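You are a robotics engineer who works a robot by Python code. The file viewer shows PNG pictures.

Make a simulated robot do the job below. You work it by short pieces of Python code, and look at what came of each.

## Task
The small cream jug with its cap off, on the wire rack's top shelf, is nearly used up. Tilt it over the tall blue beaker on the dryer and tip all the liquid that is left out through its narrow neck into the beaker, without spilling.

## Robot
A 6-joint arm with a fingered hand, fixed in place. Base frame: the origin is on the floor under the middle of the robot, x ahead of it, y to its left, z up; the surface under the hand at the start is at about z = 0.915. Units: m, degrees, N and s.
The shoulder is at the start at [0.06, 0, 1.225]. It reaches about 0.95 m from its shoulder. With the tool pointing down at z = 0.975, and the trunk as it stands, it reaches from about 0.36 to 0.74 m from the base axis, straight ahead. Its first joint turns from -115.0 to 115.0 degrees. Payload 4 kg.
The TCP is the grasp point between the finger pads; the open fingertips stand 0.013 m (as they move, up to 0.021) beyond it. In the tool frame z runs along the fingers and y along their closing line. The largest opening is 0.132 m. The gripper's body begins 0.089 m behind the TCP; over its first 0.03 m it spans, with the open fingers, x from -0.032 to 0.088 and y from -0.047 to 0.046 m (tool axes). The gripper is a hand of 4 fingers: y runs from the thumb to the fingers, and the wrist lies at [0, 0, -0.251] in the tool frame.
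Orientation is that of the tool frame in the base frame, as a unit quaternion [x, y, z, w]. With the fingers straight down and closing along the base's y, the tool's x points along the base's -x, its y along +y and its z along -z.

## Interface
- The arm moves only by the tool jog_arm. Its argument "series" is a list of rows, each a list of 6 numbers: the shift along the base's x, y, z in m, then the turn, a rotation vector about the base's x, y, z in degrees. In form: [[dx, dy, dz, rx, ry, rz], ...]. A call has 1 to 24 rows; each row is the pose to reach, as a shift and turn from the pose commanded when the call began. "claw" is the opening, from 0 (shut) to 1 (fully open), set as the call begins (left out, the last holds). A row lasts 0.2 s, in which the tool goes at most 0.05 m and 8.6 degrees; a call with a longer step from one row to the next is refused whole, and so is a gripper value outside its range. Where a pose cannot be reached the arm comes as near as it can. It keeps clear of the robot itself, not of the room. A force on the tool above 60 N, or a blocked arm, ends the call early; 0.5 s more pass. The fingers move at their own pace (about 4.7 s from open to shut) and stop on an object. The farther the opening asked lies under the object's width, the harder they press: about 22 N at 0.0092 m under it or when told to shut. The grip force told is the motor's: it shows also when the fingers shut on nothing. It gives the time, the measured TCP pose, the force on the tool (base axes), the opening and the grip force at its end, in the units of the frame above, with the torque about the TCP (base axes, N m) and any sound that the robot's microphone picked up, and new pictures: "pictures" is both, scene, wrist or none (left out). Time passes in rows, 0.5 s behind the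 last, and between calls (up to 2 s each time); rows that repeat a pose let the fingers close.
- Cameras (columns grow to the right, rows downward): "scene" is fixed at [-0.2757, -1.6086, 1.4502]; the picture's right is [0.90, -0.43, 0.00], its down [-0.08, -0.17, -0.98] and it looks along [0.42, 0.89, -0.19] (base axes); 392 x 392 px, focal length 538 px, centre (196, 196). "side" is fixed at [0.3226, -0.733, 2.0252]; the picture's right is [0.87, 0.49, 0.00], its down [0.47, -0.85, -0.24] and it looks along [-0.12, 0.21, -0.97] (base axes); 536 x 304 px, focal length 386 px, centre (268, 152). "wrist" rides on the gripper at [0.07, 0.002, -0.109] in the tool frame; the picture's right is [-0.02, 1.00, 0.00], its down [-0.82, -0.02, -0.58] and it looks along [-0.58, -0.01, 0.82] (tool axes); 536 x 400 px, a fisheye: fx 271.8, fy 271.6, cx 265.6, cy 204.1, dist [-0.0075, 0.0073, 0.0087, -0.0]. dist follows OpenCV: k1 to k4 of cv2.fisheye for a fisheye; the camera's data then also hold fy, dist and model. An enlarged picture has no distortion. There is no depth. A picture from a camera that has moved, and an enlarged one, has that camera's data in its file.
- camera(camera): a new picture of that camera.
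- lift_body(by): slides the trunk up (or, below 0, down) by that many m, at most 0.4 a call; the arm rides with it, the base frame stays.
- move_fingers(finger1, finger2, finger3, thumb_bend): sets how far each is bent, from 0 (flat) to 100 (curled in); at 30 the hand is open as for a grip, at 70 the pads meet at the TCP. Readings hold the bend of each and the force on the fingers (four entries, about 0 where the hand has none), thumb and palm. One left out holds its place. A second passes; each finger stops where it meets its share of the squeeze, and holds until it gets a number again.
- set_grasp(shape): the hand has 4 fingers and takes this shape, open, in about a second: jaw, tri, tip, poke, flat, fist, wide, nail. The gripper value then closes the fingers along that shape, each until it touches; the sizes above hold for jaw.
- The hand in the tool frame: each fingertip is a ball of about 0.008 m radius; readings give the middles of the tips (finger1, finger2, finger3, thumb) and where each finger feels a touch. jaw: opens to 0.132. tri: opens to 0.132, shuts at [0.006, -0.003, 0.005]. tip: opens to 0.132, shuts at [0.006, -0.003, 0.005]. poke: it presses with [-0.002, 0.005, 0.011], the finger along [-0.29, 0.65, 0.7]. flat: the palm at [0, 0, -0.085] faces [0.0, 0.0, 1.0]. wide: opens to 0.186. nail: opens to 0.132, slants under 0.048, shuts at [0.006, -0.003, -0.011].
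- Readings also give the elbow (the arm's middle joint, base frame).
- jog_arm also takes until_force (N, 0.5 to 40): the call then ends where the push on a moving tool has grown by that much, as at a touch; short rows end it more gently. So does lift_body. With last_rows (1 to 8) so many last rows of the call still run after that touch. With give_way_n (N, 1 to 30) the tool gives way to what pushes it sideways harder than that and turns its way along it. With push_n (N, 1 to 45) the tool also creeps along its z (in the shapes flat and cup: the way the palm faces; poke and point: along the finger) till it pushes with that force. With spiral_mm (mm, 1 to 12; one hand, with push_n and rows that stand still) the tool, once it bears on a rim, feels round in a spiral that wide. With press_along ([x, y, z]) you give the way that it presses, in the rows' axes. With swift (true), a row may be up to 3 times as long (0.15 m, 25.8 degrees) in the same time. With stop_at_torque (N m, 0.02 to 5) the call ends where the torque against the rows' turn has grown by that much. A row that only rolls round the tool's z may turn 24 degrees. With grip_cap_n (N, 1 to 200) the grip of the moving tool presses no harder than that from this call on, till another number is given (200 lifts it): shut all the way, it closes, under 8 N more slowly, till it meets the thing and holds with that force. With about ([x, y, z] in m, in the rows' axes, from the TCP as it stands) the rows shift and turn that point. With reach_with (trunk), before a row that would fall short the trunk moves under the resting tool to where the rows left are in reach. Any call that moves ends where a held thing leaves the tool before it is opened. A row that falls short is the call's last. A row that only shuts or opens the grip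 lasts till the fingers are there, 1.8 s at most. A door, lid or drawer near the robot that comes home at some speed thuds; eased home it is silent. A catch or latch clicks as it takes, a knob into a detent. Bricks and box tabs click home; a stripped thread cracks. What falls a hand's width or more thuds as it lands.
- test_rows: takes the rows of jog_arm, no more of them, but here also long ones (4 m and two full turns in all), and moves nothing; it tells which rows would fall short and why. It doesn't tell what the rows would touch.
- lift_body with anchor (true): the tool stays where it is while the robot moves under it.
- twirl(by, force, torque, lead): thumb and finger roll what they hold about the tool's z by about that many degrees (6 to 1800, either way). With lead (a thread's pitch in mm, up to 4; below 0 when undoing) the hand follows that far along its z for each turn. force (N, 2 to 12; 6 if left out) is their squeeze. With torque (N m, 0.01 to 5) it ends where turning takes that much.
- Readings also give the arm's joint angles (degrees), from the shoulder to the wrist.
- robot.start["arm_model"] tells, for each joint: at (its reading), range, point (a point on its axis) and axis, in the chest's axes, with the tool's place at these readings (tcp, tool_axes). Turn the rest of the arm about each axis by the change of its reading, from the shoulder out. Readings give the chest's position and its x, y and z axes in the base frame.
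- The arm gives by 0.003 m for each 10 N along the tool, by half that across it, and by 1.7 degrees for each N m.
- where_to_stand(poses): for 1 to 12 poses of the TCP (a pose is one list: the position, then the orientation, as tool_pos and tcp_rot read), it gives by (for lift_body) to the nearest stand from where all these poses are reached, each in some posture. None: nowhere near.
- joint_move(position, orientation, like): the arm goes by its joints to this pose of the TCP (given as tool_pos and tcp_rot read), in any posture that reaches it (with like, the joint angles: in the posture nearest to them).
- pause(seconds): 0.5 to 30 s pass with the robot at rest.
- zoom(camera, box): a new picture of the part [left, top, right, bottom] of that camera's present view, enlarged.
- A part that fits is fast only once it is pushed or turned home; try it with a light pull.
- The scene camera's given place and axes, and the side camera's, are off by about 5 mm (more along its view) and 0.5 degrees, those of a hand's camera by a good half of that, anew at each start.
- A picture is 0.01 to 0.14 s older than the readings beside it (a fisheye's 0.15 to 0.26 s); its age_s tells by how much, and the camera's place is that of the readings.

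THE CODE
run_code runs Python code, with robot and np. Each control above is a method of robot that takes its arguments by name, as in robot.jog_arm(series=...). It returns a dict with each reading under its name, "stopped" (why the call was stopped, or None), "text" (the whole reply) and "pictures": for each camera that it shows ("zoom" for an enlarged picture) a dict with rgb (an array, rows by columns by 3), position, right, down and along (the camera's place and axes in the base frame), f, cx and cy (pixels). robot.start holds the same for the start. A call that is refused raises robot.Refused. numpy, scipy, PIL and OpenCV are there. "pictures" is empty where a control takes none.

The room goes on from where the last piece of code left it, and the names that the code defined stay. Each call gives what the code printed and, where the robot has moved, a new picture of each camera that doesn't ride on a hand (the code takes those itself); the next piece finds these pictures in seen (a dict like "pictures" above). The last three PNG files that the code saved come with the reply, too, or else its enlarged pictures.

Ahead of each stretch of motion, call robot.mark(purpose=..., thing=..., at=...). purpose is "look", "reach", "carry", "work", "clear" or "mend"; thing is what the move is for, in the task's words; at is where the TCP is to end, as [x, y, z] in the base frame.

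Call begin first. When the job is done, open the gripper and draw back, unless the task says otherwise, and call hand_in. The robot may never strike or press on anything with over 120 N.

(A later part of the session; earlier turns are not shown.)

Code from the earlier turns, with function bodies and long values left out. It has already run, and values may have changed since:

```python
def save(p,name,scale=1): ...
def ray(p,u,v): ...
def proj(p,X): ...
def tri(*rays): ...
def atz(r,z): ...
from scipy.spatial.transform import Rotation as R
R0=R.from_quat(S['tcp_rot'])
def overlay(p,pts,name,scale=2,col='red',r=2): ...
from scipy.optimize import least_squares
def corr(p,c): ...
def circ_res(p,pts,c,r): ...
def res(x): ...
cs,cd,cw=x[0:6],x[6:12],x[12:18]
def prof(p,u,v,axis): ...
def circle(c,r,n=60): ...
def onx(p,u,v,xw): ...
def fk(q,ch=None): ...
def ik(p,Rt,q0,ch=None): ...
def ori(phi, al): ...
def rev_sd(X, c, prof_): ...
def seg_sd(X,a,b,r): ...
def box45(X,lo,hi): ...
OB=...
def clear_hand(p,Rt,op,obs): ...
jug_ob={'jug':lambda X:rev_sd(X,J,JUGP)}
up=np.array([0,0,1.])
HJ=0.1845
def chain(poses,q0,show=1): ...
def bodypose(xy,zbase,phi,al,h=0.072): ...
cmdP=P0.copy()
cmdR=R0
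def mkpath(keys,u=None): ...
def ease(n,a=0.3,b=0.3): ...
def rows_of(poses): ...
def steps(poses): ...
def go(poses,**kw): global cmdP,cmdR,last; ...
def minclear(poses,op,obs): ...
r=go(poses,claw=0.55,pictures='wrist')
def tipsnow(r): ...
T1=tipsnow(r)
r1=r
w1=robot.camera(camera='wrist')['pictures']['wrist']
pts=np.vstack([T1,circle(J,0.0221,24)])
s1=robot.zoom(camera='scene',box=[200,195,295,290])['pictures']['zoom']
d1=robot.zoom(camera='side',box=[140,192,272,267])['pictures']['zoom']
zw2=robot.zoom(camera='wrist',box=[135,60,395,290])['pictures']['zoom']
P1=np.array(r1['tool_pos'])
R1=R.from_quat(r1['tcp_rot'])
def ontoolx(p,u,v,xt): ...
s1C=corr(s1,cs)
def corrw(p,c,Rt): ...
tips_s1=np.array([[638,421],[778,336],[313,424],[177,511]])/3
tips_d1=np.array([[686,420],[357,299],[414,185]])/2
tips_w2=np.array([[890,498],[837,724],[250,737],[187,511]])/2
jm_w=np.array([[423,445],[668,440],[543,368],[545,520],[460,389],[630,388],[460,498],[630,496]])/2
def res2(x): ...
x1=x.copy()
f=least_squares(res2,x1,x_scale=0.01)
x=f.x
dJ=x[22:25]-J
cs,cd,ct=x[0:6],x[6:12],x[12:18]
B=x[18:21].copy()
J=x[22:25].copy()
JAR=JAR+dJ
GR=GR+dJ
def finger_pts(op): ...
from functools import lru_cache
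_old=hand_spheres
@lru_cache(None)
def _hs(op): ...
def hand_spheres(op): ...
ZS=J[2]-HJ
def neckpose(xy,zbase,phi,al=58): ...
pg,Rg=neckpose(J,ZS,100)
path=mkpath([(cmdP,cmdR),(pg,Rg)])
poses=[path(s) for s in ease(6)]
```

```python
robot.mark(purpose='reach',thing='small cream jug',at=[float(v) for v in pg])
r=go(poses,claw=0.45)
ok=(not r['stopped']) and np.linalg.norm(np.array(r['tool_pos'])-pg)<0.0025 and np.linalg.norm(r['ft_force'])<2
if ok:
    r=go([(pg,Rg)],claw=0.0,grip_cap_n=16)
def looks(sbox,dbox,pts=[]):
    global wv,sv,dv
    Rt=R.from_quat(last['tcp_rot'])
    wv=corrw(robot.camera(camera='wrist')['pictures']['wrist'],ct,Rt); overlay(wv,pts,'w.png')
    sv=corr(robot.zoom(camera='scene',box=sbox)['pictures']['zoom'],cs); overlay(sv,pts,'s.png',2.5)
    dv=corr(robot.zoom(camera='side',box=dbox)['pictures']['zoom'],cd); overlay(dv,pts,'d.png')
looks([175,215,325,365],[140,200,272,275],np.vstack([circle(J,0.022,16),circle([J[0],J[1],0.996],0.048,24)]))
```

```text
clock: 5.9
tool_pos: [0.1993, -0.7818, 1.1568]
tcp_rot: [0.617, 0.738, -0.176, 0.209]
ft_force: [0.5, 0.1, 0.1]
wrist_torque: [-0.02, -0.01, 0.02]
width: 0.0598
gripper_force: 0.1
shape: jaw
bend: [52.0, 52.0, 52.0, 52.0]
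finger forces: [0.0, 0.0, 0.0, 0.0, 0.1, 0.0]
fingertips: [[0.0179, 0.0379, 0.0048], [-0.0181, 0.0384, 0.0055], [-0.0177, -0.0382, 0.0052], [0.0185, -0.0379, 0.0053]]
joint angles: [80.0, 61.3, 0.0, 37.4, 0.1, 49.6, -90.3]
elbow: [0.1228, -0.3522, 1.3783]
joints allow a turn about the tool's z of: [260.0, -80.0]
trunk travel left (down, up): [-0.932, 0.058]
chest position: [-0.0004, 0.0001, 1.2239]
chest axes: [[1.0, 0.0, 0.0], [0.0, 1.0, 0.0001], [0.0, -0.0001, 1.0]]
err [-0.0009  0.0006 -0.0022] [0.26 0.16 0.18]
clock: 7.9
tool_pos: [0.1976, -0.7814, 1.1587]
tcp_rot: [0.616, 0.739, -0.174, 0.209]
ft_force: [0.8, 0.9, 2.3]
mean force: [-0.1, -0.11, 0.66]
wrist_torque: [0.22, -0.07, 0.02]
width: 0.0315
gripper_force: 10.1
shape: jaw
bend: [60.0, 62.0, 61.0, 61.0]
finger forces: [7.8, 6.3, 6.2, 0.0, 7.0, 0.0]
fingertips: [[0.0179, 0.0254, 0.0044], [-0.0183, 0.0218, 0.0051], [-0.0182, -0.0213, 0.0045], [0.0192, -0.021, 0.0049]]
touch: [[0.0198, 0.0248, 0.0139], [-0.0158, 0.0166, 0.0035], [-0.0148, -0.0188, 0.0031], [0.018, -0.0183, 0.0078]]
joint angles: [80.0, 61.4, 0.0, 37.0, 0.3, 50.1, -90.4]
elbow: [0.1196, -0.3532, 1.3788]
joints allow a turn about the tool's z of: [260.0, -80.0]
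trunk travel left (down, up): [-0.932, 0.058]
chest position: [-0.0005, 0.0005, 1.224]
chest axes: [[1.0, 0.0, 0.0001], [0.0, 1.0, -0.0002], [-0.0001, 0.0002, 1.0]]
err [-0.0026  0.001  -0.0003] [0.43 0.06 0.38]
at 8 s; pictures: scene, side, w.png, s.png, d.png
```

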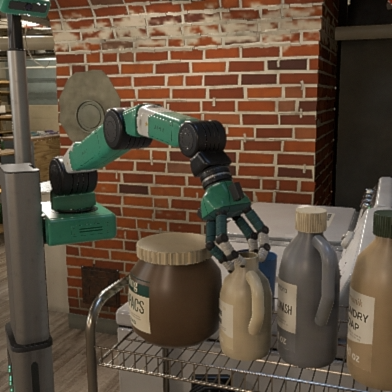

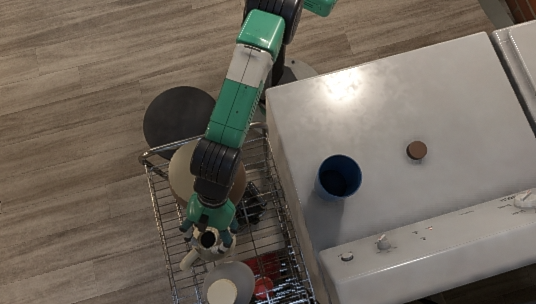

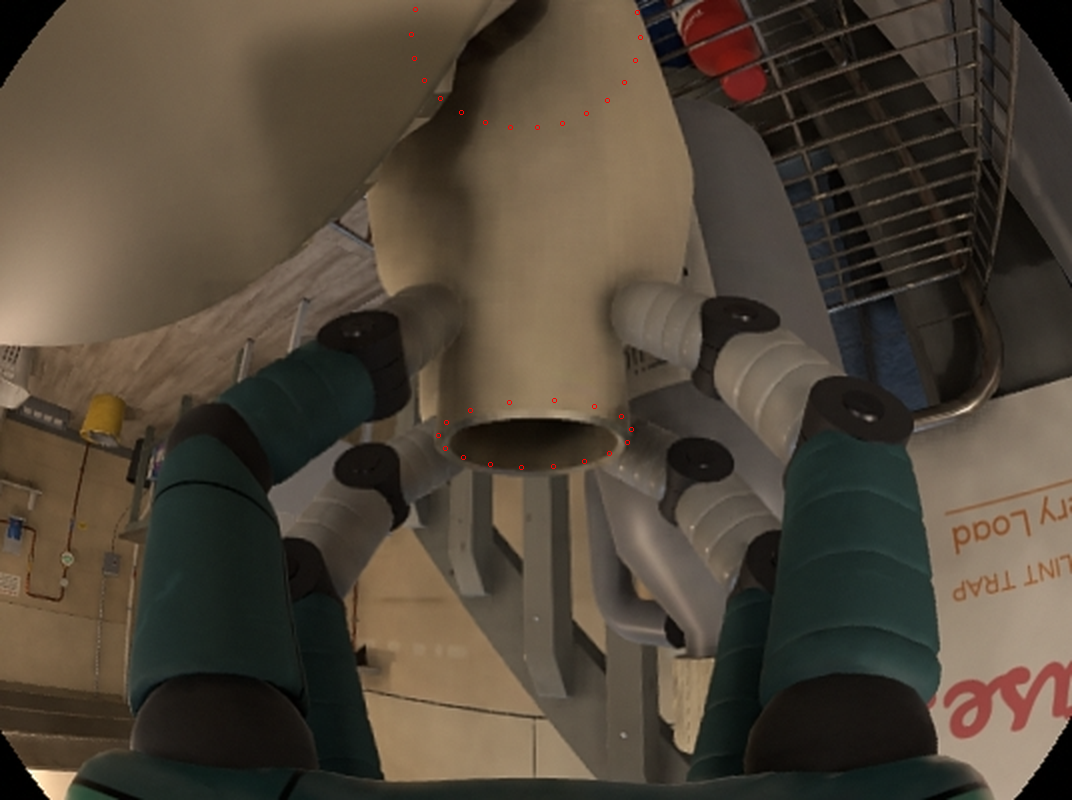

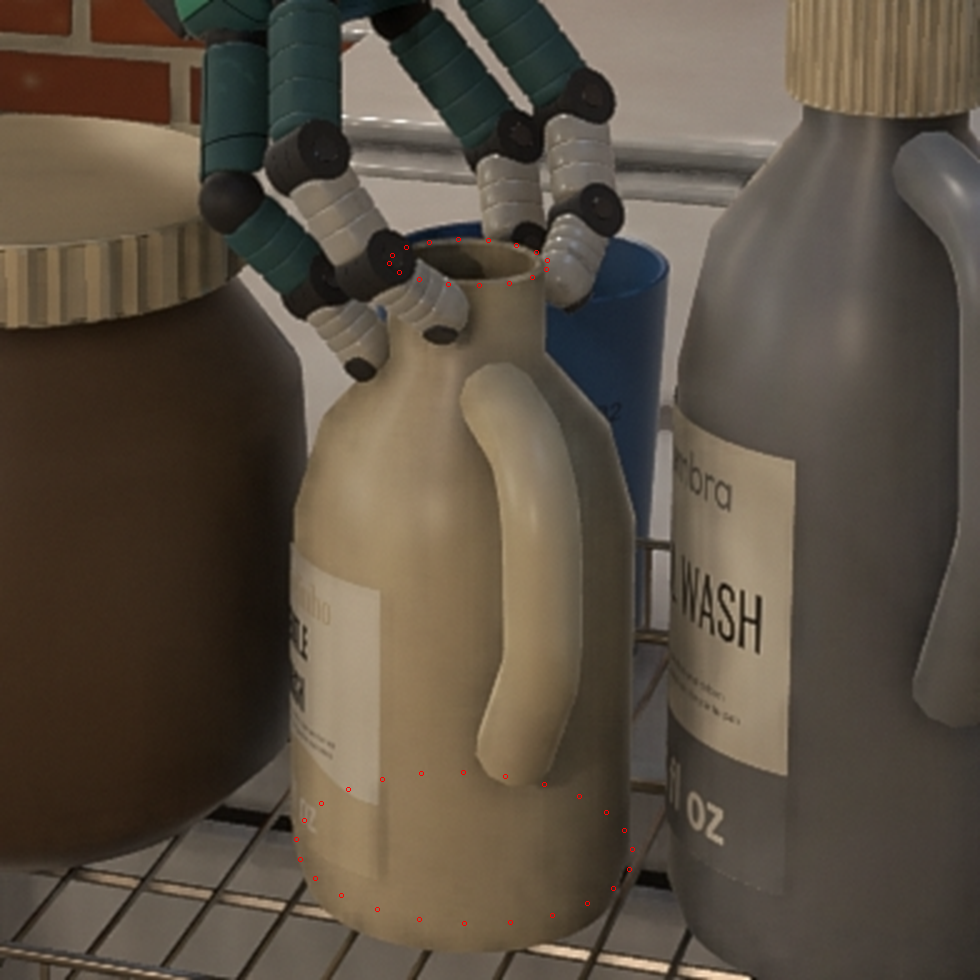

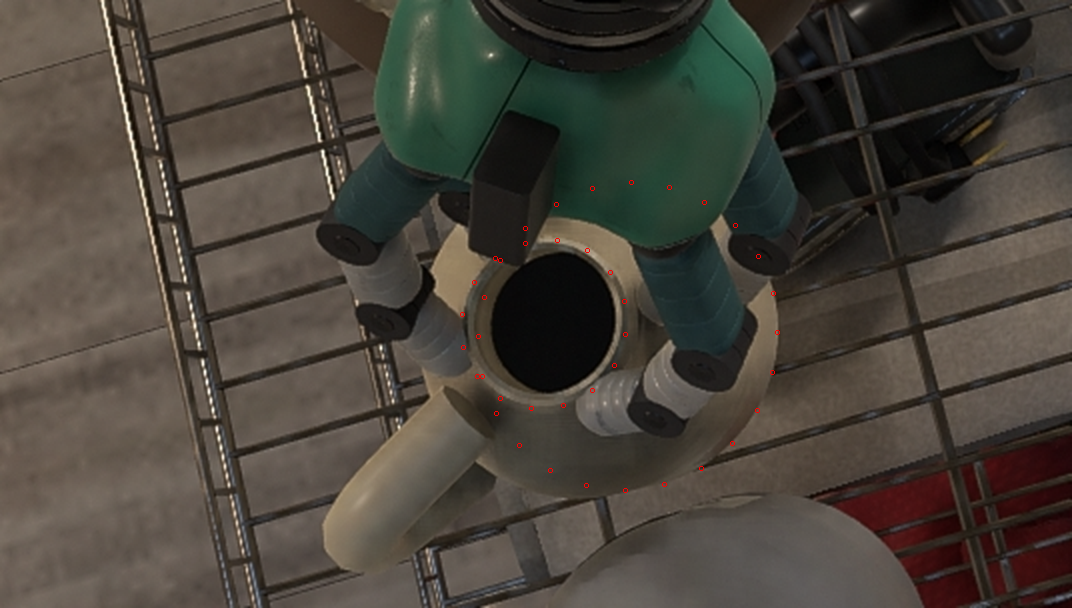

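```python
D=np.array([0.275,-0.365]); PHI2=65
pD,RD=neckpose(D,0.915,PHI2)
robot.mark(purpose='carry',thing='small cream jug',at=[float(v) for v in pD])
Pg_meas=np.array(r['tool_pos']); Rg_meas=R.from_quat(r['tcp_rot'])
path=mkpath([(cmdP,cmdR),(pg+[0.001,0.002,0.03],Rg)]); poses=[path(s) for s in ease(5,0.5,0.3)]
r=go(poses)
def jug_pts(n=20):
    return np.vstack([circle(J,0.022,12),circle([J[0],J[1],1.097],0.048,n),circle([J[0],J[1],0.996],0.048,n)])
JT=Rg_meas.inv().apply(jug_pts()-Pg_meas)
def held(Xt): return np.array(last['tool_pos'])+R.from_quat(last['tcp_rot']).apply(Xt)
looks([175,215,325,365],[140,200,272,275],held(JT))
```

```text
clock: 9.4
tool_pos: [0.1986, -0.7811, 1.1886]
tcp_rot: [0.617, 0.738, -0.176, 0.208]
ft_force: [0.9, 0.0, -2.5]
wrist_torque: [0.05, -0.01, -0.02]
width: 0.0284
gripper_force: 15.9
shape: jaw
bend: [63.0, 62.0, 64.0, 62.0]
finger forces: [11.6, 14.1, 12.0, 0.0, 13.0, 0.0]
fingertips: [[0.0183, 0.0197, 0.0037], [-0.0176, 0.0214, 0.0054], [-0.0181, -0.0203, 0.0037], [0.0195, -0.0198, 0.0034]]
touch: [[0.0143, 0.0169, 0.0094], [-0.0167, 0.017, 0.0025], [-0.0152, -0.0157, 0.0036], [0.0173, -0.0155, 0.0059]]
joint angles: [79.8, 61.2, 0.0, 31.5, 0.0, 55.6, -90.1]
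elbow: [0.1223, -0.3524, 1.3805]
joints allow a turn about the tool's z of: [260.0, -80.0]
trunk travel left (down, up): [-0.932, 0.058]
chest position: [-0.0003, -0.0001, 1.2239]
chest axes: [[1.0, 0.0, 0.0], [0.0, 1.0, 0.0002], [0.0, -0.0002, 1.0]]
err [-0.0026 -0.0007 -0.0004] [0.33 0.24 0.15]
at 9 s; pictures: scene, side, w.png, s.png, d.png
```

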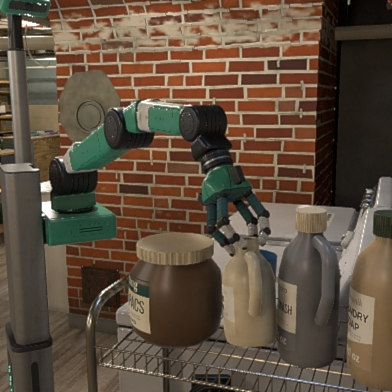

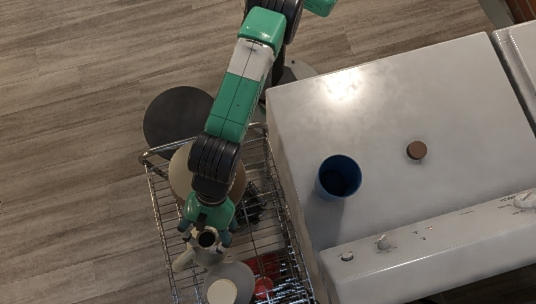

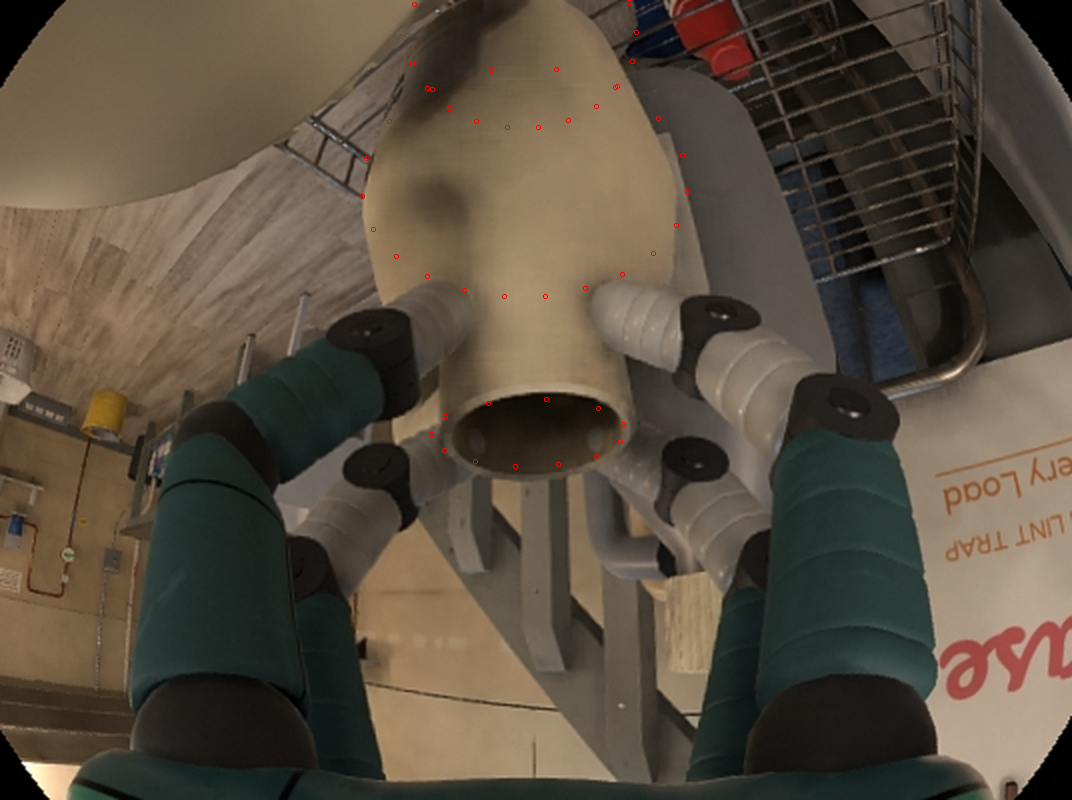

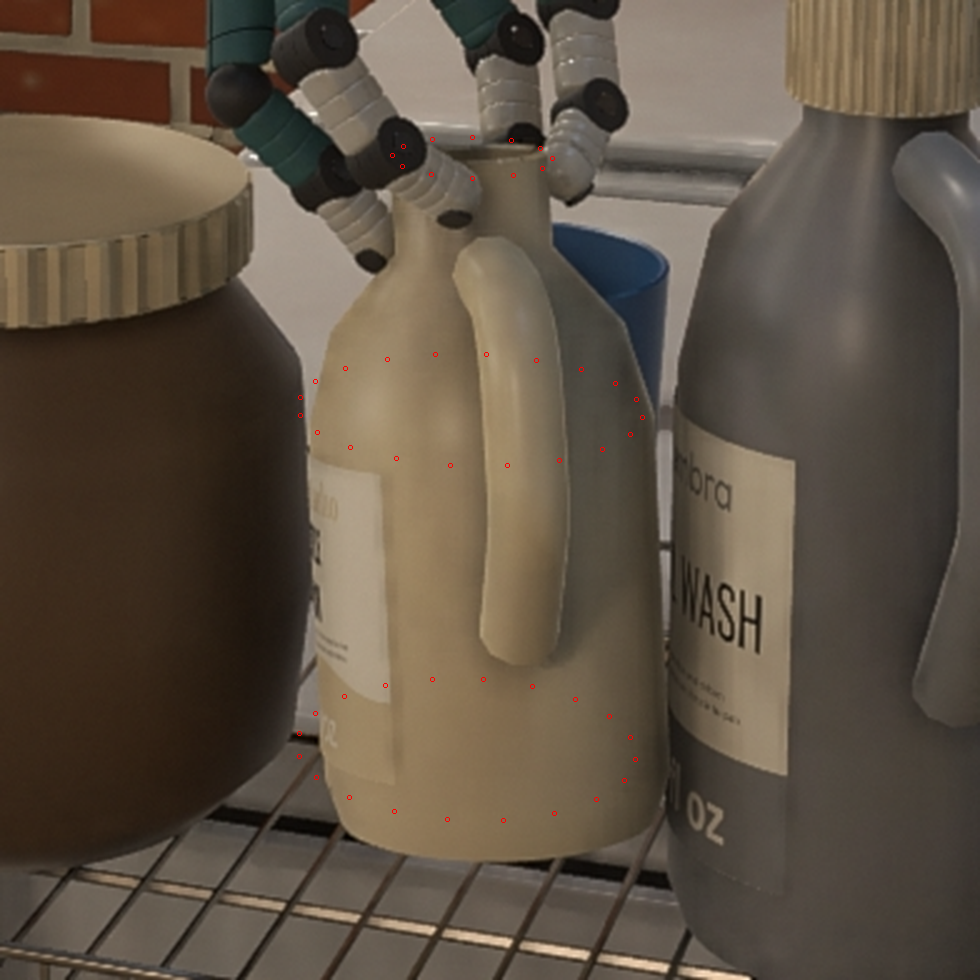

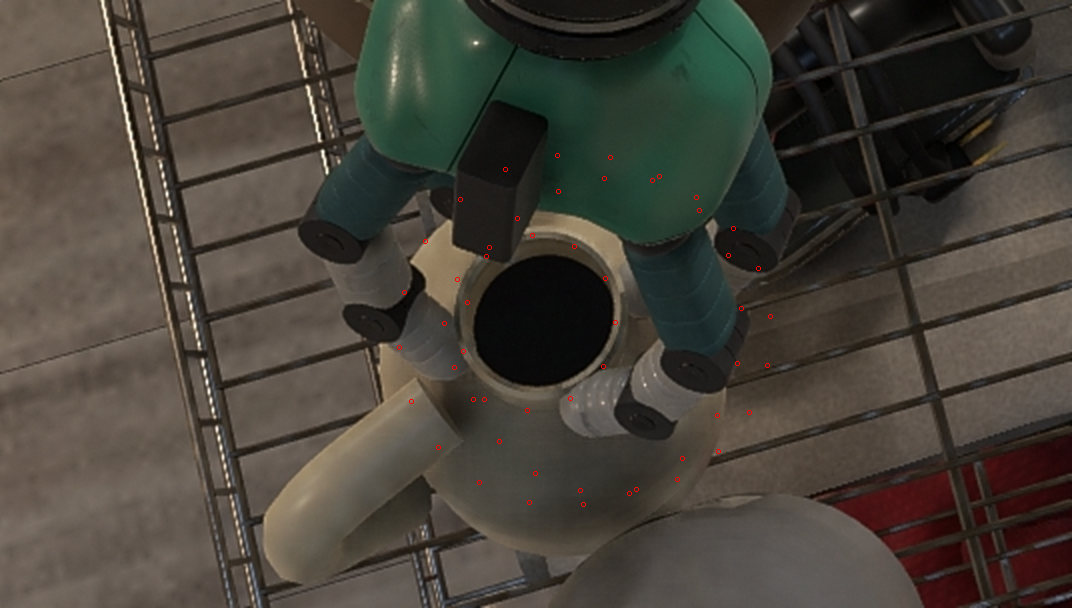

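```python
JP=np.array([(0.043,-0.1845),(0.048,-0.1735),(0.048,-0.0725),(0.040,-0.0455),(0.022,-0.0255),(0.022,0.0)])
def jug_sd(X,M,a):
    Y=np.atleast_2d(X)-M; h=Y@a; rr=np.linalg.norm(Y-h[:,None]*a,axis=1)
    return rev_sd(np.stack([rr,0*rr,h],1),(0,0),[tuple(v) for v in JP])
def sil_res(p,uvs,M,a):
    out=[]
    for u,v in uvs:
        o,d=ray(p,u,v); t0=(M-0.09*a-o)@d; t=np.linspace(max(0.02,t0-0.15),t0+0.15,600)
        out.append(jug_sd(o+t[:,None]*d,M,a).min())
    return np.array(out)
def rim_res(p,uvs,M,a,r_=0.022):
    e1=np.cross(a,[0.3,0.5,0.1]);e1/=np.linalg.norm(e1);e2=np.cross(a,e1);t=np.linspace(0,2*np.pi,1440)
    uv=proj(p,M+r_*(np.cos(t)[:,None]*e1+np.sin(t)[:,None]*e2)); out=[]
    for q in uvs:
        i=np.argmin(((uv[:-1]-q)**2).sum(1)); tg=uv[i+1]-uv[i]; n=np.array([tg[1],-tg[0]])/np.linalg.norm(tg); out.append((q-uv[i])@n)
    return np.array(out)/p['f']*np.linalg.norm(M-p['position'])
def fitjug(sils,rims,M0,a0):
    a0=np.array(a0,float);e1=np.cross(a0,[0.3,0.5,0.1]);e1/=np.linalg.norm(e1);e2=np.cross(a0,e1)
    def un(v):
        a=a0+v[3]*e1+v[4]*e2; return v[:3],a/np.linalg.norm(a)
    def rr(v):
        M,a=un(v); return np.concatenate([sil_res(p,u,M,a) for p,u in sils]+[rim_res(p,u,M,a) for p,u in rims])
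    s=least_squares(rr,np.r_[M0,0.001,0.001],diff_step=None,x_scale=[.01,.01,.01,.1,.1]); print('res mm',(s.fun*1000).round(1)); return un(s.x)
def jug_rings(M,a):
    e1=np.cross(a,[0.3,0.5,0.1]);e1/=np.linalg.norm(e1);e2=np.cross(a,e1);t=np.linspace(0,2*np.pi,24,endpoint=False)
    return np.vstack([M+h*a+r_*(np.cos(t)[:,None]*e1+np.sin(t)[:,None]*e2) for r_,h in JP[[0,2,5]]])
A=np.array
M,a=fitjug([(sv,A([[551,200],[552,240],[624,320],[654,415],[660,560],[667,750],[331,326],[312,420],[316,600],[323,750],[500,860]])/2.5),
            (dv,A([[560,555],[480,533],[680,507],[715,455]])/2),(wv,A([[363,215],[676,200],[625,70],[400,100]])/2)],
           [(wv,A([[441,432],[635,428],[540,381],[540,479]])/2),(dv,A([[456,312],[540,399],[545,228]])/2)],J+[0,0,0.03],up)
print(M,a,np.degrees(np.arccos(a[2])))
for h in (0.0725,0.17):
    c=M-h*a; print(c,'gap grey',np.linalg.norm((c-GR)[:2])-0.102,'gap jar',np.linalg.norm((c-JAR)[:2])-0.14)
overlay(sv,jug_rings(M,a),'s.png',2.5)
print('handle',tri(ray(sv,493/2.5,240/2.5),ray(dv,440/2,410/2)),atz(ray(dv,280/2,565/2),1.155))
```

```text
res mm [-0.2 -0.5 -0.5 -0.7 -0.8 -1.2  0.2 -0.7  0.6  0.6  0.6 -0.   1.   0.  -0.1 -0.2 -0.2  0.4 -3.4  0.6  0.2  0.4 -0.7 -0.   0.2  0.4]
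[ 0.2032 -0.7809  1.1997] [0.0257 0.1501 0.9883] 8.76092150917121
[ 0.2013 -0.7918  1.1281] gap grey 0.0044015018495482255 gap jar 0.017924797793067854
[ 0.1988 -0.8064  1.0317] gap grey -0.0006598543103232962 gap jar 0.028915728665854123
handle (array([ 0.1904, -0.8158,  1.185 ]), [0.0002761297809646524, 0.00027612978096467575]) [ 0.1698 -0.8738  1.155 ]
at 9 s; pictures: s.png
```

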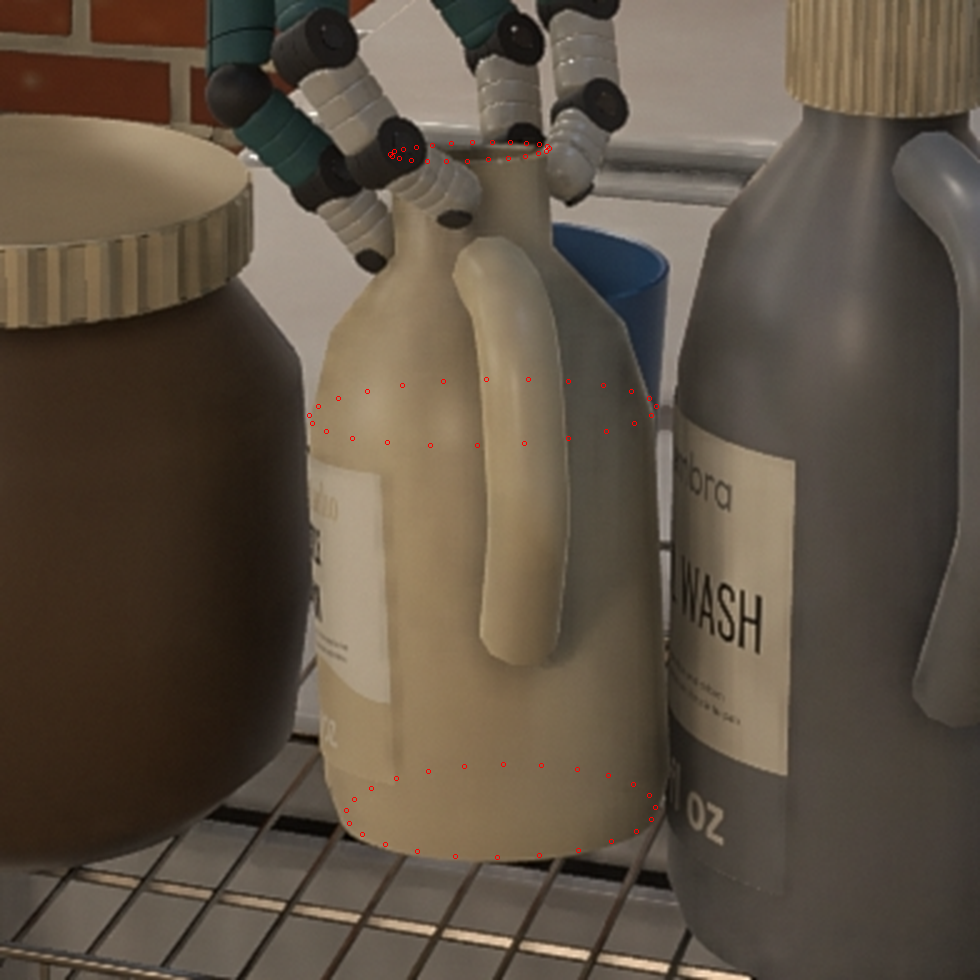

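```python
Pm=np.array(last['tool_pos']);Rm=R.from_quat(last['tcp_rot'])
def jug_spheres(M,a,hd):
    hd=np.array(hd,float); hd=hd-(hd@a)*a; hd/=np.linalg.norm(hd); e2=np.cross(a,hd); sp=[]
    for h in np.r_[JP[:,1],np.linspace(-0.16,-0.085,6),-0.06,-0.035,-0.012]:
        r_=np.interp(h,JP[:,1],JP[:,0])
        for t in np.linspace(0,2*np.pi,36,endpoint=False): sp.append(np.r_[M+h*a+r_*(np.cos(t)*hd+np.sin(t)*e2),0])
    hp=A([(0.035,-0.028),(0.066,-0.033),(0.085,-0.055),(0.085,-0.10),(0.05,-0.135)])
    for p,q in zip(hp[:-1],hp[1:]):
        for s in np.linspace(0,1,5):
            r_,h=p*(1-s)+q*s; sp.append(np.r_[M+h*a+r_*hd,0.0105])
    return np.array(sp)
def jugclear(poses,Mt,at_,hdt,skip=()):
    sp=jug_spheres(Mt,at_,hdt); out=[]
    for p,Rt in poses:
        W=p+Rt.apply(sp[:,:3]); out.append([(OB[k](W)-sp[:,3]).min() for k in OB if k not in skip])
    return np.array(out)
Mt=Rm.inv().apply(M-Pm); at_=Rm.inv().apply(a); hdt=Rm.inv().apply([-0.34,-0.94,0]); print(Mt,at_,list(OB))
keys=[(cmdP,cmdR),(A([0.212,-0.757,1.215]),ori(97,61)),(A([0.240,-0.715,1.255]),ori(91,65)),(A([0.272,-0.64,1.305]),ori(83,67)),
      (A([0.280,-0.50,1.325]),ori(72,67)),(A([0.277,-0.385,1.27]),ori(65,67)),(A([0.276,-0.363,1.19]),ori(65,67)),(A([0.276,-0.363,1.125]),ori(65,67))]
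path=mkpath(keys); poses=[path(s) for s in ease(24,0.4,0.25)]
print(steps(poses))
c1=jugclear(poses,Mt,at_,hdt)
a2=R.from_rotvec([0,-np.radians(8),0]).apply(at_); a2[1]=0; a2/=np.linalg.norm(a2); print(a2)
c2=jugclear(poses,Mt,a2,hdt)
print((np.minimum(np.c_[c1[:,:6],c2[:,:6]],0.099)*1000).round(0))
print(minclear(poses,0.22,OB)); chain(poses,[80,61,31,0,55,-90],2)
```

```text
[-0.0064  0.0045 -0.0091] [-0.3964  0.0487 -0.9168] ['jar', 'grey', 'beaker', 'hoop', 'rail', 'dryer', 'console', 'cap']
(np.float64(0.0422), np.float64(3.09))
[-0.2653  0.     -0.9642]
[[ 23.  -3.  99.  99.  99.  99.  34. -22.  99.  99.  99.  99.]
 [ 20.  -2.  99.  99.  99.  99.  31. -22.  99.  99.  99.  99.]
 [ 16.   1.  99.  99.  99.  99.  29. -20.  99.  99.  99.  99.]
 [ 11.   6.  99.  99.  99.  99.  26. -17.  99.  99.  99.  99.]
 [  5.  13.  99.  99.  99.  99.  23. -11.  99.  99.  99.  99.]
 [  0.  22.  99.  99.  99.  99.  20.  -3.  99.  99.  99.  99.]
 [ -1.  35.  99.  99.  99.  99.  18.  10.  99.  99.  99.  99.]
 [  2.  54.  99.  99.  99.  99.  18.  29.  99.  99.  99.  99.]
 [ 15.  78.  99.  99.  99.  99.  23.  53.  99.  99.  99.  99.]
 [ 29.  99.  99.  99.  99.  99.  33.  85.  99.  99.  99.  99.]
 [ 44.  99.  99.  99.  99.  99.  42.  99.  99.  99.  99.  99.]
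 [ 55.  99.  90.  87.  99.  99.  56.  99.  96.  99.  99.  99.]
 [ 72.  99.  87.  71.  99.  99.  71.  99.  89.  83.  99.  99.]
 [ 90.  99.  86.  63.  99.  99.  88.  99.  86.  68.  99.  99.]
 [ 99.  99.  79.  59.  99.  99.  99.  99.  78.  56.  99.  99.]
 [ 99.  99.  72.  65.  99.  99.  99.  99.  67.  53.  99.  99.]
 [ 99.  99.  71.  70.  99.  99.  99.  99.  61.  58.  99.  99.]
 [ 99.  99.  69.  58.  99.  99.  99.  99.  56.  53.  94.  99.]
 [ 99.  99.  73.  49.  99.  99.  99.  99.  60.  40.  83.  99.]
 [ 99.  99.  73.  49.  87.  85.  99.  99.  62.  37.  78.  83.]
 [ 99.  99.  72.  49.  73.  63.  99.  99.  63.  37.  67.  61.]
 [ 99.  99.  71.  49.  65.  47.  99.  99.  63.  37.  58.  45.]
 [ 99.  99.  71.  49.  61.  38.  99.  99.  64.  37.  53.  36.]
 [ 99.  99.  71.  49.  60.  35.  99.  99.  64.  37.  52.  32.]]
{'jar': (0.0308, 'f1-1_1', 0), 'grey': (0.0345, 'f-11_2', 0)}
0 [ 0.202 -0.779  1.19 ] [ 80.  61.  32.  -0.  55. -89.]  
2 [ 0.206 -0.769  1.202] [ 79.  59.  32.  -2.  58. -87.]  
4 [ 0.217 -0.749  1.223] [ 77.  57.  32.  -4.  63. -82.]  
6 [ 0.238 -0.718  1.253] [ 74.  55.  30.  -7.  71. -74.]  
8 [ 0.263 -0.671  1.29 ] [ 70.  47.  38. -10.  73. -65.]  
10 [ 0.276 -0.604  1.313] [ 65.  36.  56. -14.  69. -53.]  
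12 [ 0.28  -0.527  1.324] [ 60.  25.  74. -18.  66. -39.]  
14 [ 0.279 -0.45   1.314] [ 55.  16.  90. -22.  63. -25.]  
16 [ 0.277 -0.386  1.272] [ 49.  11. 105. -25.  57. -11.]  
18 [ 0.276 -0.364  1.204] [ 47.  13. 117. -30.  46.  -1.]  
20 [ 0.276 -0.363  1.154] [ 47.  17. 122. -36.  38.   6.]  
22 [ 0.276 -0.363  1.128] [ 47.  20. 124. -40.  34.  11.]  
23 [ 0.276 -0.363  1.125] [ 47.  20. 124. -40.  34.  12.]
at 9 s; pictures: none, as the robot has not moved
```

```python
keys=[(cmdP,cmdR),(A([0.215,-0.761,1.208]),ori(96,62)),(A([0.254,-0.722,1.245]),ori(89,66)),(A([0.292,-0.645,1.30]),ori(82,67)),
      (A([0.288,-0.50,1.325]),ori(72,67)),(A([0.279,-0.385,1.27]),ori(65,67)),(A([0.278,-0.363,1.19]),ori(65,67)),(A([0.278,-0.363,1.115]),ori(65,67))]
path=mkpath(keys); poses=[path(s) for s in ease(24,0.45,0.25)]
print(steps(poses))
off=[(p+[-0.002,0,0],Rt) for p,Rt in poses]
c1=jugclear(off,Mt,at_,hdt);c2=jugclear(off,Mt,a2,hdt)
print((np.minimum(np.c_[c1[:,:6],c2[:,:6]],0.099)*1000).round(0))
chain(poses[:10],[80,61,31,0,55,-90],1); print(robot.test_rows(series=rows_of(poses))['text'])
```

```text
(np.float64(0.0454), np.float64(2.85))
[[ 22.  -1.  99.  99.  99.  99.  32. -21.  99.  99.  99.  99.]
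 [ 19.  -0.  99.  99.  99.  99.  30. -20.  99.  99.  99.  99.]
 [ 15.   3.  99.  99.  99.  99.  28. -18.  99.  99.  99.  99.]
 [ 10.   6.  99.  99.  99.  99.  26. -16.  99.  99.  99.  99.]
 [  7.  11.  99.  99.  99.  99.  25. -13.  99.  99.  99.  99.]
 [  7.  17.  99.  99.  99.  99.  26.  -8.  99.  99.  99.  99.]
 [ 10.  27.  99.  99.  96.  99.  29.   2.  99.  99.  99.  99.]
 [ 16.  43.  99.  99.  88.  99.  31.  18.  99.  99.  96.  99.]
 [ 27.  59.  99.  99.  90.  99.  38.  40.  99.  99.  94.  99.]
 [ 40.  86.  99.  99.  99.  99.  46.  69.  99.  99.  99.  99.]
 [ 49.  99.  97.  99.  99.  99.  50.  99.  99.  99.  99.  99.]
 [ 58.  99.  87.  99.  99.  99.  59.  99.  94.  99.  99.  99.]
 [ 72.  99.  85.  81.  99.  99.  71.  99.  87.  94.  99.  99.]
 [ 89.  99.  85.  69.  99.  99.  88.  99.  86.  76.  99.  99.]
 [ 99.  99.  79.  63.  99.  99.  99.  99.  79.  61.  99.  99.]
 [ 99.  99.  71.  65.  99.  99.  99.  99.  68.  54.  99.  99.]
 [ 99.  99.  71.  70.  99.  99.  99.  99.  61.  58.  99.  99.]
 [ 99.  99.  70.  57.  99.  99.  99.  99.  56.  52.  93.  99.]
 [ 99.  99.  74.  49.  99.  99.  99.  99.  61.  39.  82.  99.]
 [ 99.  99.  73.  49.  83.  79.  99.  99.  62.  37.  76.  76.]
 [ 99.  99.  71.  49.  68.  55.  99.  99.  63.  37.  63.  53.]
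 [ 99.  99.  71.  49.  61.  38.  99.  99.  64.  37.  53.  36.]
 [ 99.  99.  71.  49.  58.  28.  99.  99.  64.  37.  49.  26.]
 [ 99.  99.  71.  49.  58.  25.  99.  99.  64.  37.  48.  22.]]
0 [ 0.202 -0.779  1.19 ] [ 80.  61.  32.  -0.  56. -89.]  
1 [ 0.204 -0.775  1.194] [ 79.  61.  30.  -1.  58. -88.]  
2 [ 0.209 -0.769  1.2  ] [ 78.  62.  27.  -2.  62. -86.]  
3 [ 0.215 -0.761  1.208] [ 77.  62.  24.  -3.  66. -83.]  
4 [ 0.224 -0.751  1.218] [ 76.  64.  18.  -5.  72. -80.]  
5 [ 0.237 -0.74   1.229] [ 75.  65.  13.  -6.  78. -76.] 0.0016240190316634288 
6 [ 0.252 -0.725  1.242] [ 73.  64.  13.  -7.  80. -72.] 0.002328014086761388 
7 [ 0.265 -0.706  1.259] [ 71.  62.  13.  -9.  83. -69.]  
8 [ 0.281 -0.683  1.279] [ 69.  66.  -1. -10.  94. -66.]  LIM
9 [ 0.291 -0.654  1.296] [ 66.  68. -11. -12. 103. -64.]  LIM
every row is in reach
fingertips at the last pose, as now bent (base frame): [[0.302, -0.358, 1.104], [0.288, -0.389, 1.117], [0.251, -0.371, 1.118], [0.266, -0.34, 1.104]]
at 9 s; pictures: scene, side
```

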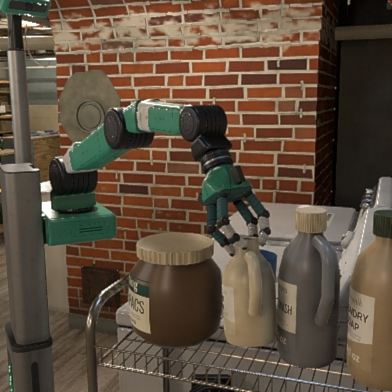

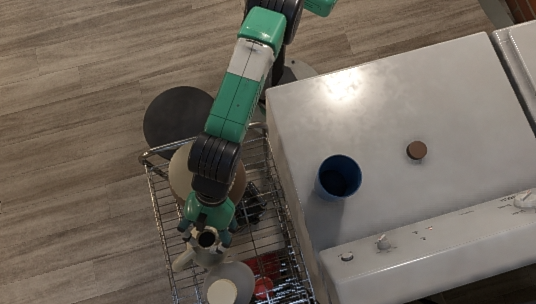

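```python
keys=[(cmdP,cmdR),(A([0.215,-0.7585,1.197]),ori(96,61)),(A([0.253,-0.718,1.215]),ori(89,64.5)),(A([0.290,-0.645,1.275]),ori(83,67)),
      (A([0.288,-0.50,1.32]),ori(72,67)),(A([0.279,-0.385,1.27]),ori(65,67)),(A([0.278,-0.363,1.19]),ori(65,67)),(A([0.278,-0.363,1.115]),ori(65,67))]
path=mkpath(keys); poses=[path(s) for s in ease(24,0.47,0.25)]
off=[(p+[-0.002,0,0],Rt) for p,Rt in poses]
c1=jugclear(off,Mt,at_,hdt); print(steps(poses),(c1[2:].min(0)*1000).round(0))
Q=chain(poses,[80,61,31,0,55,-90],0); print(Q[:,2].min())
assert Q[:,2].min()>24 and c1[2:].min()>0.002 and steps(poses)[0]<0.05
robot.mark(purpose='carry',thing='small cream jug',at=[0.278,-0.363,1.09])
r=go(poses)
Pm=np.array(last['tool_pos']);Rm=R.from_quat(last['tcp_rot'])
looks([115,205,265,355],[235,80,385,165],jug_rings(Pm+Rm.apply(Mt),Rm.apply(at_)))
```

```text
(np.float64(0.0457), np.float64(3.08)) [  7.   3.  69.  49.  58.  25. 115. 232.]
32.6790845620705
clock: 14.7
tool_pos: [0.2762, -0.3632, 1.1143]
tcp_rot: [0.826, 0.528, -0.167, 0.107]
ft_force: [0.2, 0.2, -2.8]
wrist_torque: [-0.02, -0.01, -0.03]
width: 0.0283
gripper_force: 16.0
shape: jaw
bend: [63.0, 63.0, 63.0, 62.0]
finger forces: [11.1, 15.9, 11.7, 0.1, 14.2, 0.1]
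fingertips: [[0.0183, 0.0197, 0.0037], [-0.018, 0.0213, 0.0042], [-0.0181, -0.0203, 0.0037], [0.0195, -0.0198, 0.0034]]
touch: [[0.0138, 0.017, 0.0089], [-0.0162, 0.0167, 0.0027], [-0.0146, -0.0164, 0.0032], [0.0167, -0.0143, 0.0056]]
joint angles: [46.9, 21.5, 0.0, 124.6, -42.3, 32.2, 13.8]
elbow: [0.1791, -0.1298, 1.5736]
joints allow a turn about the tool's z of: [160.0, -180.0]
trunk travel left (down, up): [-0.932, 0.058]
chest position: [-0.0003, -0.0, 1.2239]
chest axes: [[1.0, 0.0, -0.0001], [0.0, 1.0, 0.0002], [0.0001, -0.0002, 1.0]]
err [-0.0018 -0.0002 -0.0007] [ 0.1  -0.07  0.18]
at 15 s; pictures: scene, side, w.png, s.png, d.png
```

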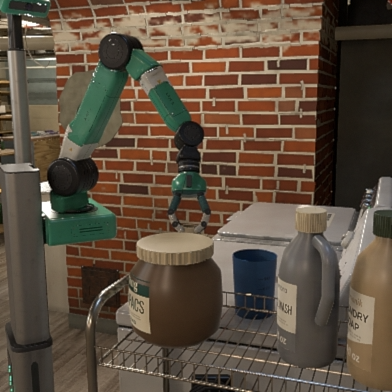

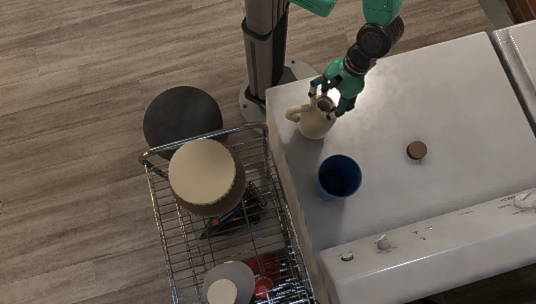

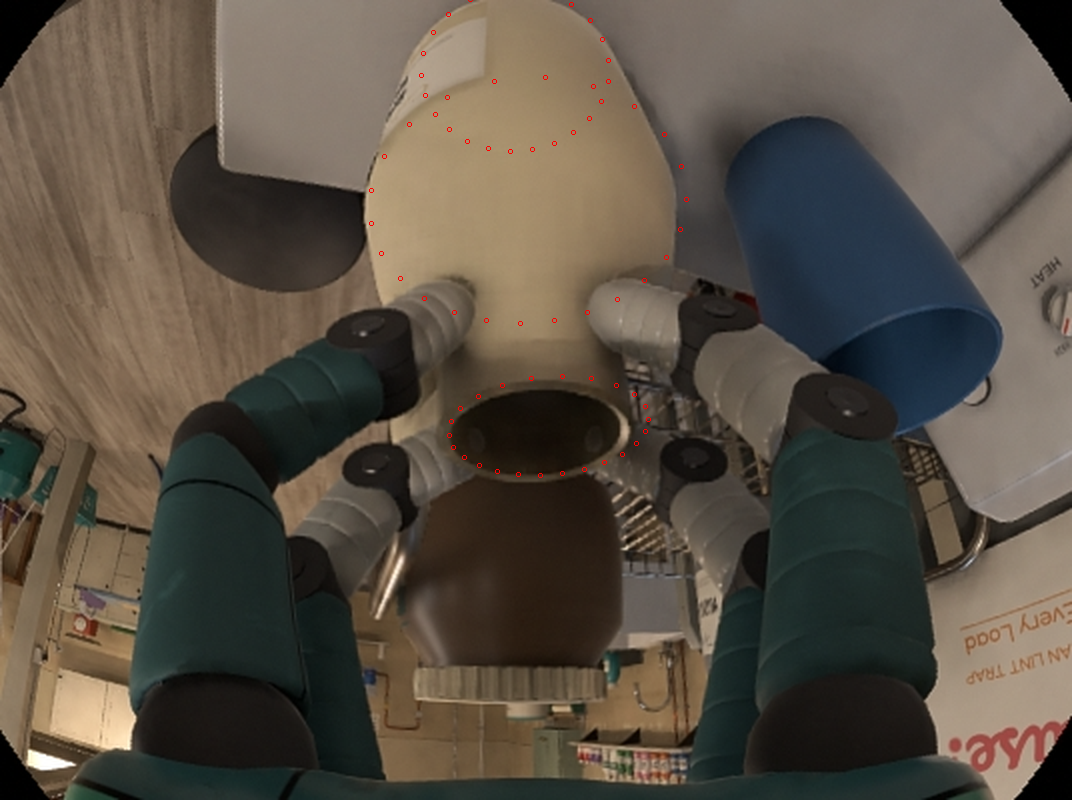

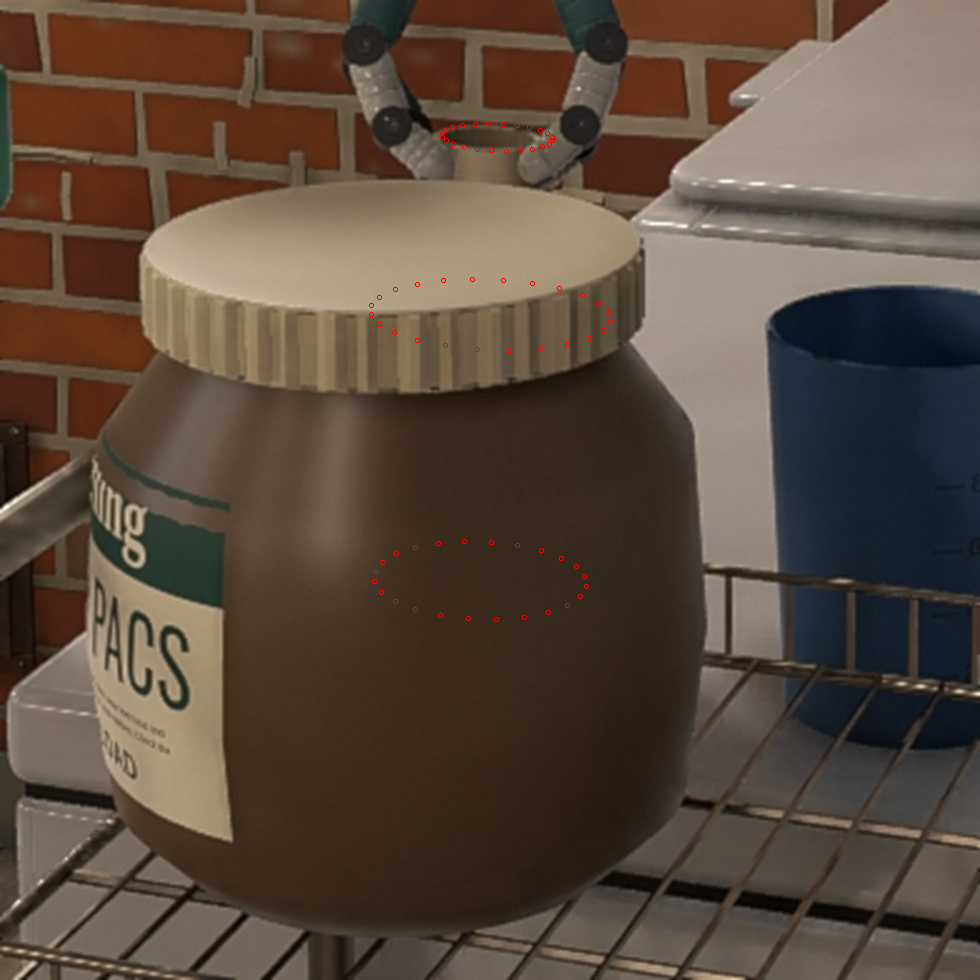

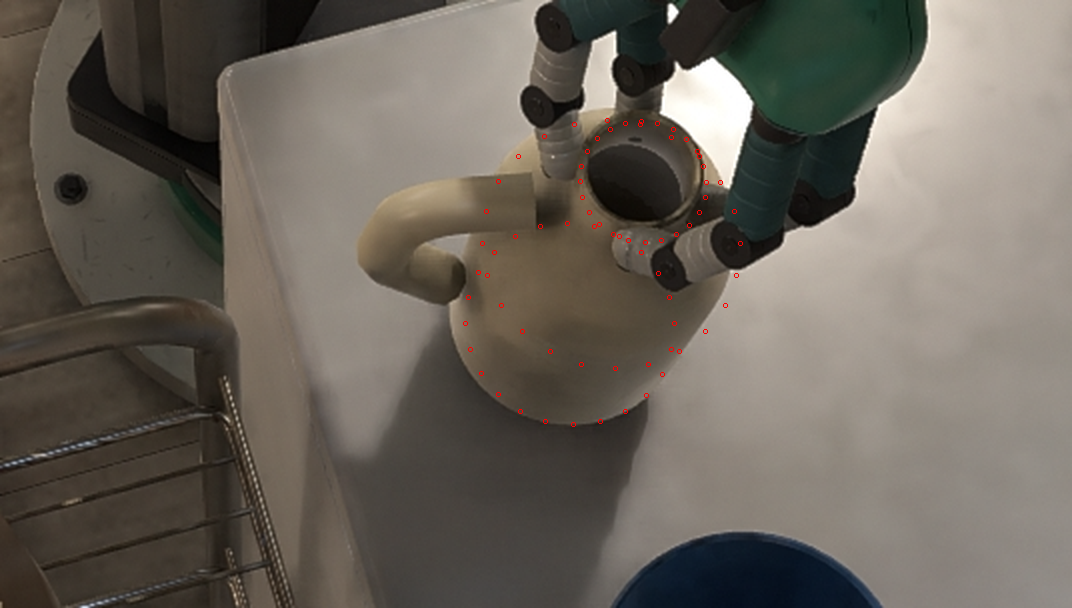

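```python
M,a=fitjug([(sv,A([[443,138],[548,140]])/2.5),
            (dv,A([[450,315],[465,365],[510,408],[575,425],[640,400],[690,338],[725,280],[505,160]])/2),(wv,A([[364,215],[676,205],[622,62],[398,100],[590,15],[440,22]])/2)],
           [(wv,A([[441,432],[635,428],[540,379],[540,482]])/2),(dv,A([[579,168],[640,111],[705,170],[642,228]])/2)],Pm+Rm.apply(Mt),up)
print(M,a,np.degrees(np.arccos(a[2])))
Mt=Rm.inv().apply(M-Pm); at_=Rm.inv().apply(a); print(Mt,at_)
hp=atz(ray(dv,533/2,202/2),M[2]-0.024); print('handle az',np.degrees(np.arctan2(*(hp-M)[[1,0]])))
hp=atz(ray(dv,395/2,222/2),M[2]-0.055); print('handle az',np.degrees(np.arctan2(*(hp-M)[[1,0]])),np.linalg.norm((hp-M)[:2]))
overlay(wv,np.vstack([jug_rings(M,a),circle(B,0.056,30),circle([B[0],B[1],0.915],0.0483,30)]),'w.png')
zb0=corr(robot.zoom(camera='side',box=[292,150,388,204])['pictures']['zoom'],cd); save(zb0,'zb0.png',2)
```

```text
res mm [-3.   0.5 -0.5 -0.6 -1.3 -0.9 -1.4 -1.5 -1.8  0.  -0.8 -1.2  0.9 -2.   1.4 -2.4  0.7  1.2 -0.6  0.3 -0.4 -0.4  0.5  1.8]
[ 0.2778 -0.3651  1.1276] [ 0.0504 -0.0091  0.9987] 2.9335477312120624
[-0.0061  0.0023 -0.0119] [-0.3763  0.0499 -0.9251]
handle az -147.67459742988777
handle az -152.03076048273104 0.08295903485368643
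at 15 s; pictures: w.png, zb0.png
```

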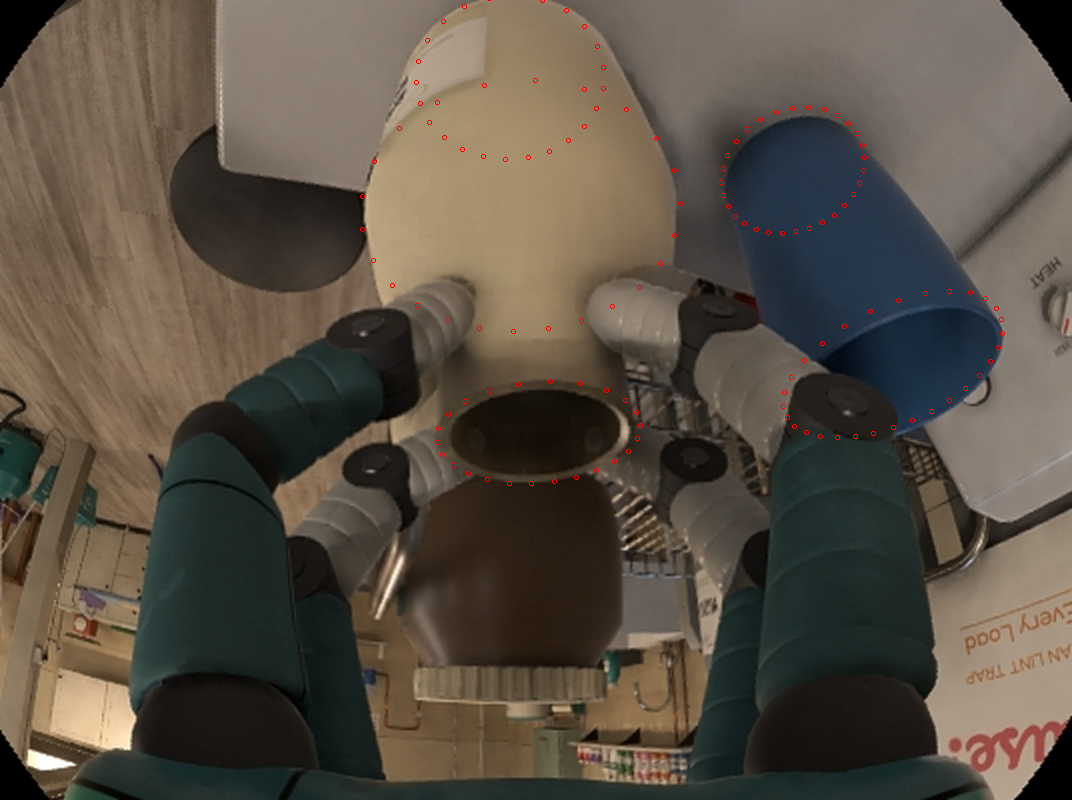

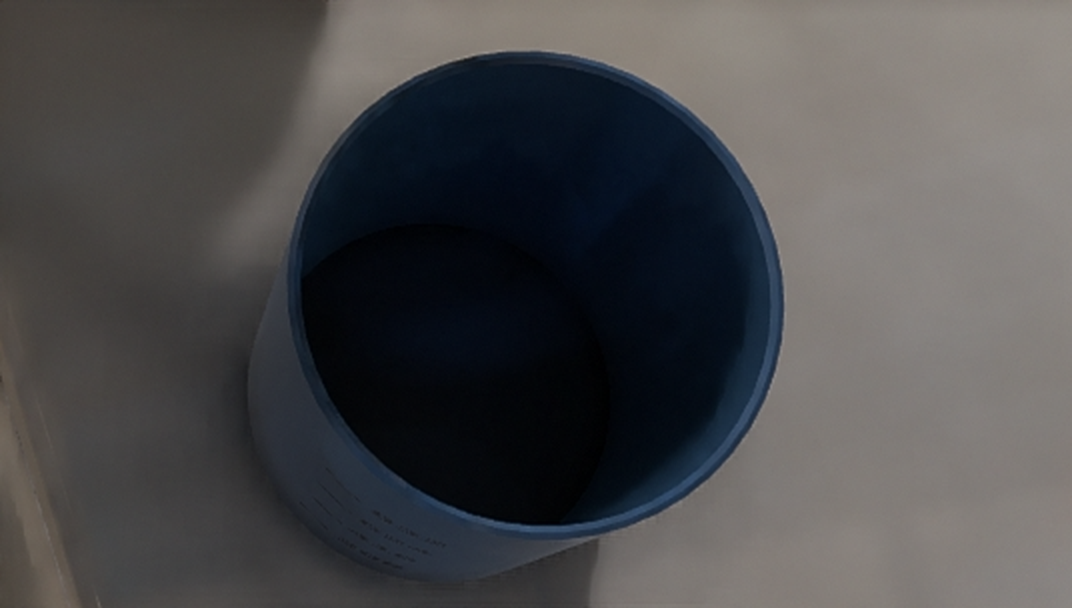

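```python
lev=R.from_rotvec(0.8*np.cross(a,up))
p0_,R0_=cmdP.copy(),cmdR
poses=[(p0_+[0,0,-dz],R.from_rotvec(lev.as_rotvec()*s)*R0_) for dz,s in ((0.005,0.25),(0.01,0.5),(0.015,0.75),(0.02,1),(0.023,1),(0.025,1),(0.0265,1),(0.028,1),(0.0295,1),(0.031,1),(0.0325,1),(0.034,1))]
robot.mark(purpose='carry',thing='small cream jug',at=[0.278,-0.363,1.088])
r=go(poses,until_force=2.5)
```

```text
clock: 16.9
tool_pos: [0.2753, -0.3626, 1.0902]
tcp_rot: [0.829, 0.526, -0.152, 0.118]
ft_force: [-0.1, 0.5, -2.5]
wrist_torque: [0.04, -0.01, 0.01]
width: 0.0285
gripper_force: 16.0
shape: jaw
bend: [63.0, 63.0, 63.0, 62.0]
finger forces: [10.4, 16.5, 13.0, 0.0, 15.5, 0.1]
fingertips: [[0.0183, 0.0197, 0.0037], [-0.018, 0.0213, 0.0042], [-0.0181, -0.0203, 0.0037], [0.0175, -0.0195, 0.004]]
touch: [[0.0138, 0.0172, 0.0084], [-0.0164, 0.0165, 0.0025], [-0.0154, -0.0169, 0.0036], [0.0161, -0.0158, 0.006]]
joint angles: [47.9, 23.8, 0.0, 127.1, -48.5, 26.4, 20.9]
elbow: [0.1853, -0.1415, 1.5664]
joints allow a turn about the tool's z of: [150.0, -190.0]
trunk travel left (down, up): [-0.932, 0.058]
chest position: [-0.0004, 0.0001, 1.2239]
chest axes: [[1.0, 0.0, 0.0], [0.0, 1.0, 0.0001], [0.0, -0.0001, 1.0]]
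stopped in row 8: the force on the tool changed by as much as was asked; the commanded pose now lies on the row's line, as far along as the tool got
err [-0.0027  0.0004  0.0092] [0.38 0.07 0.21]
at 17 s; pictures: scene, side
```

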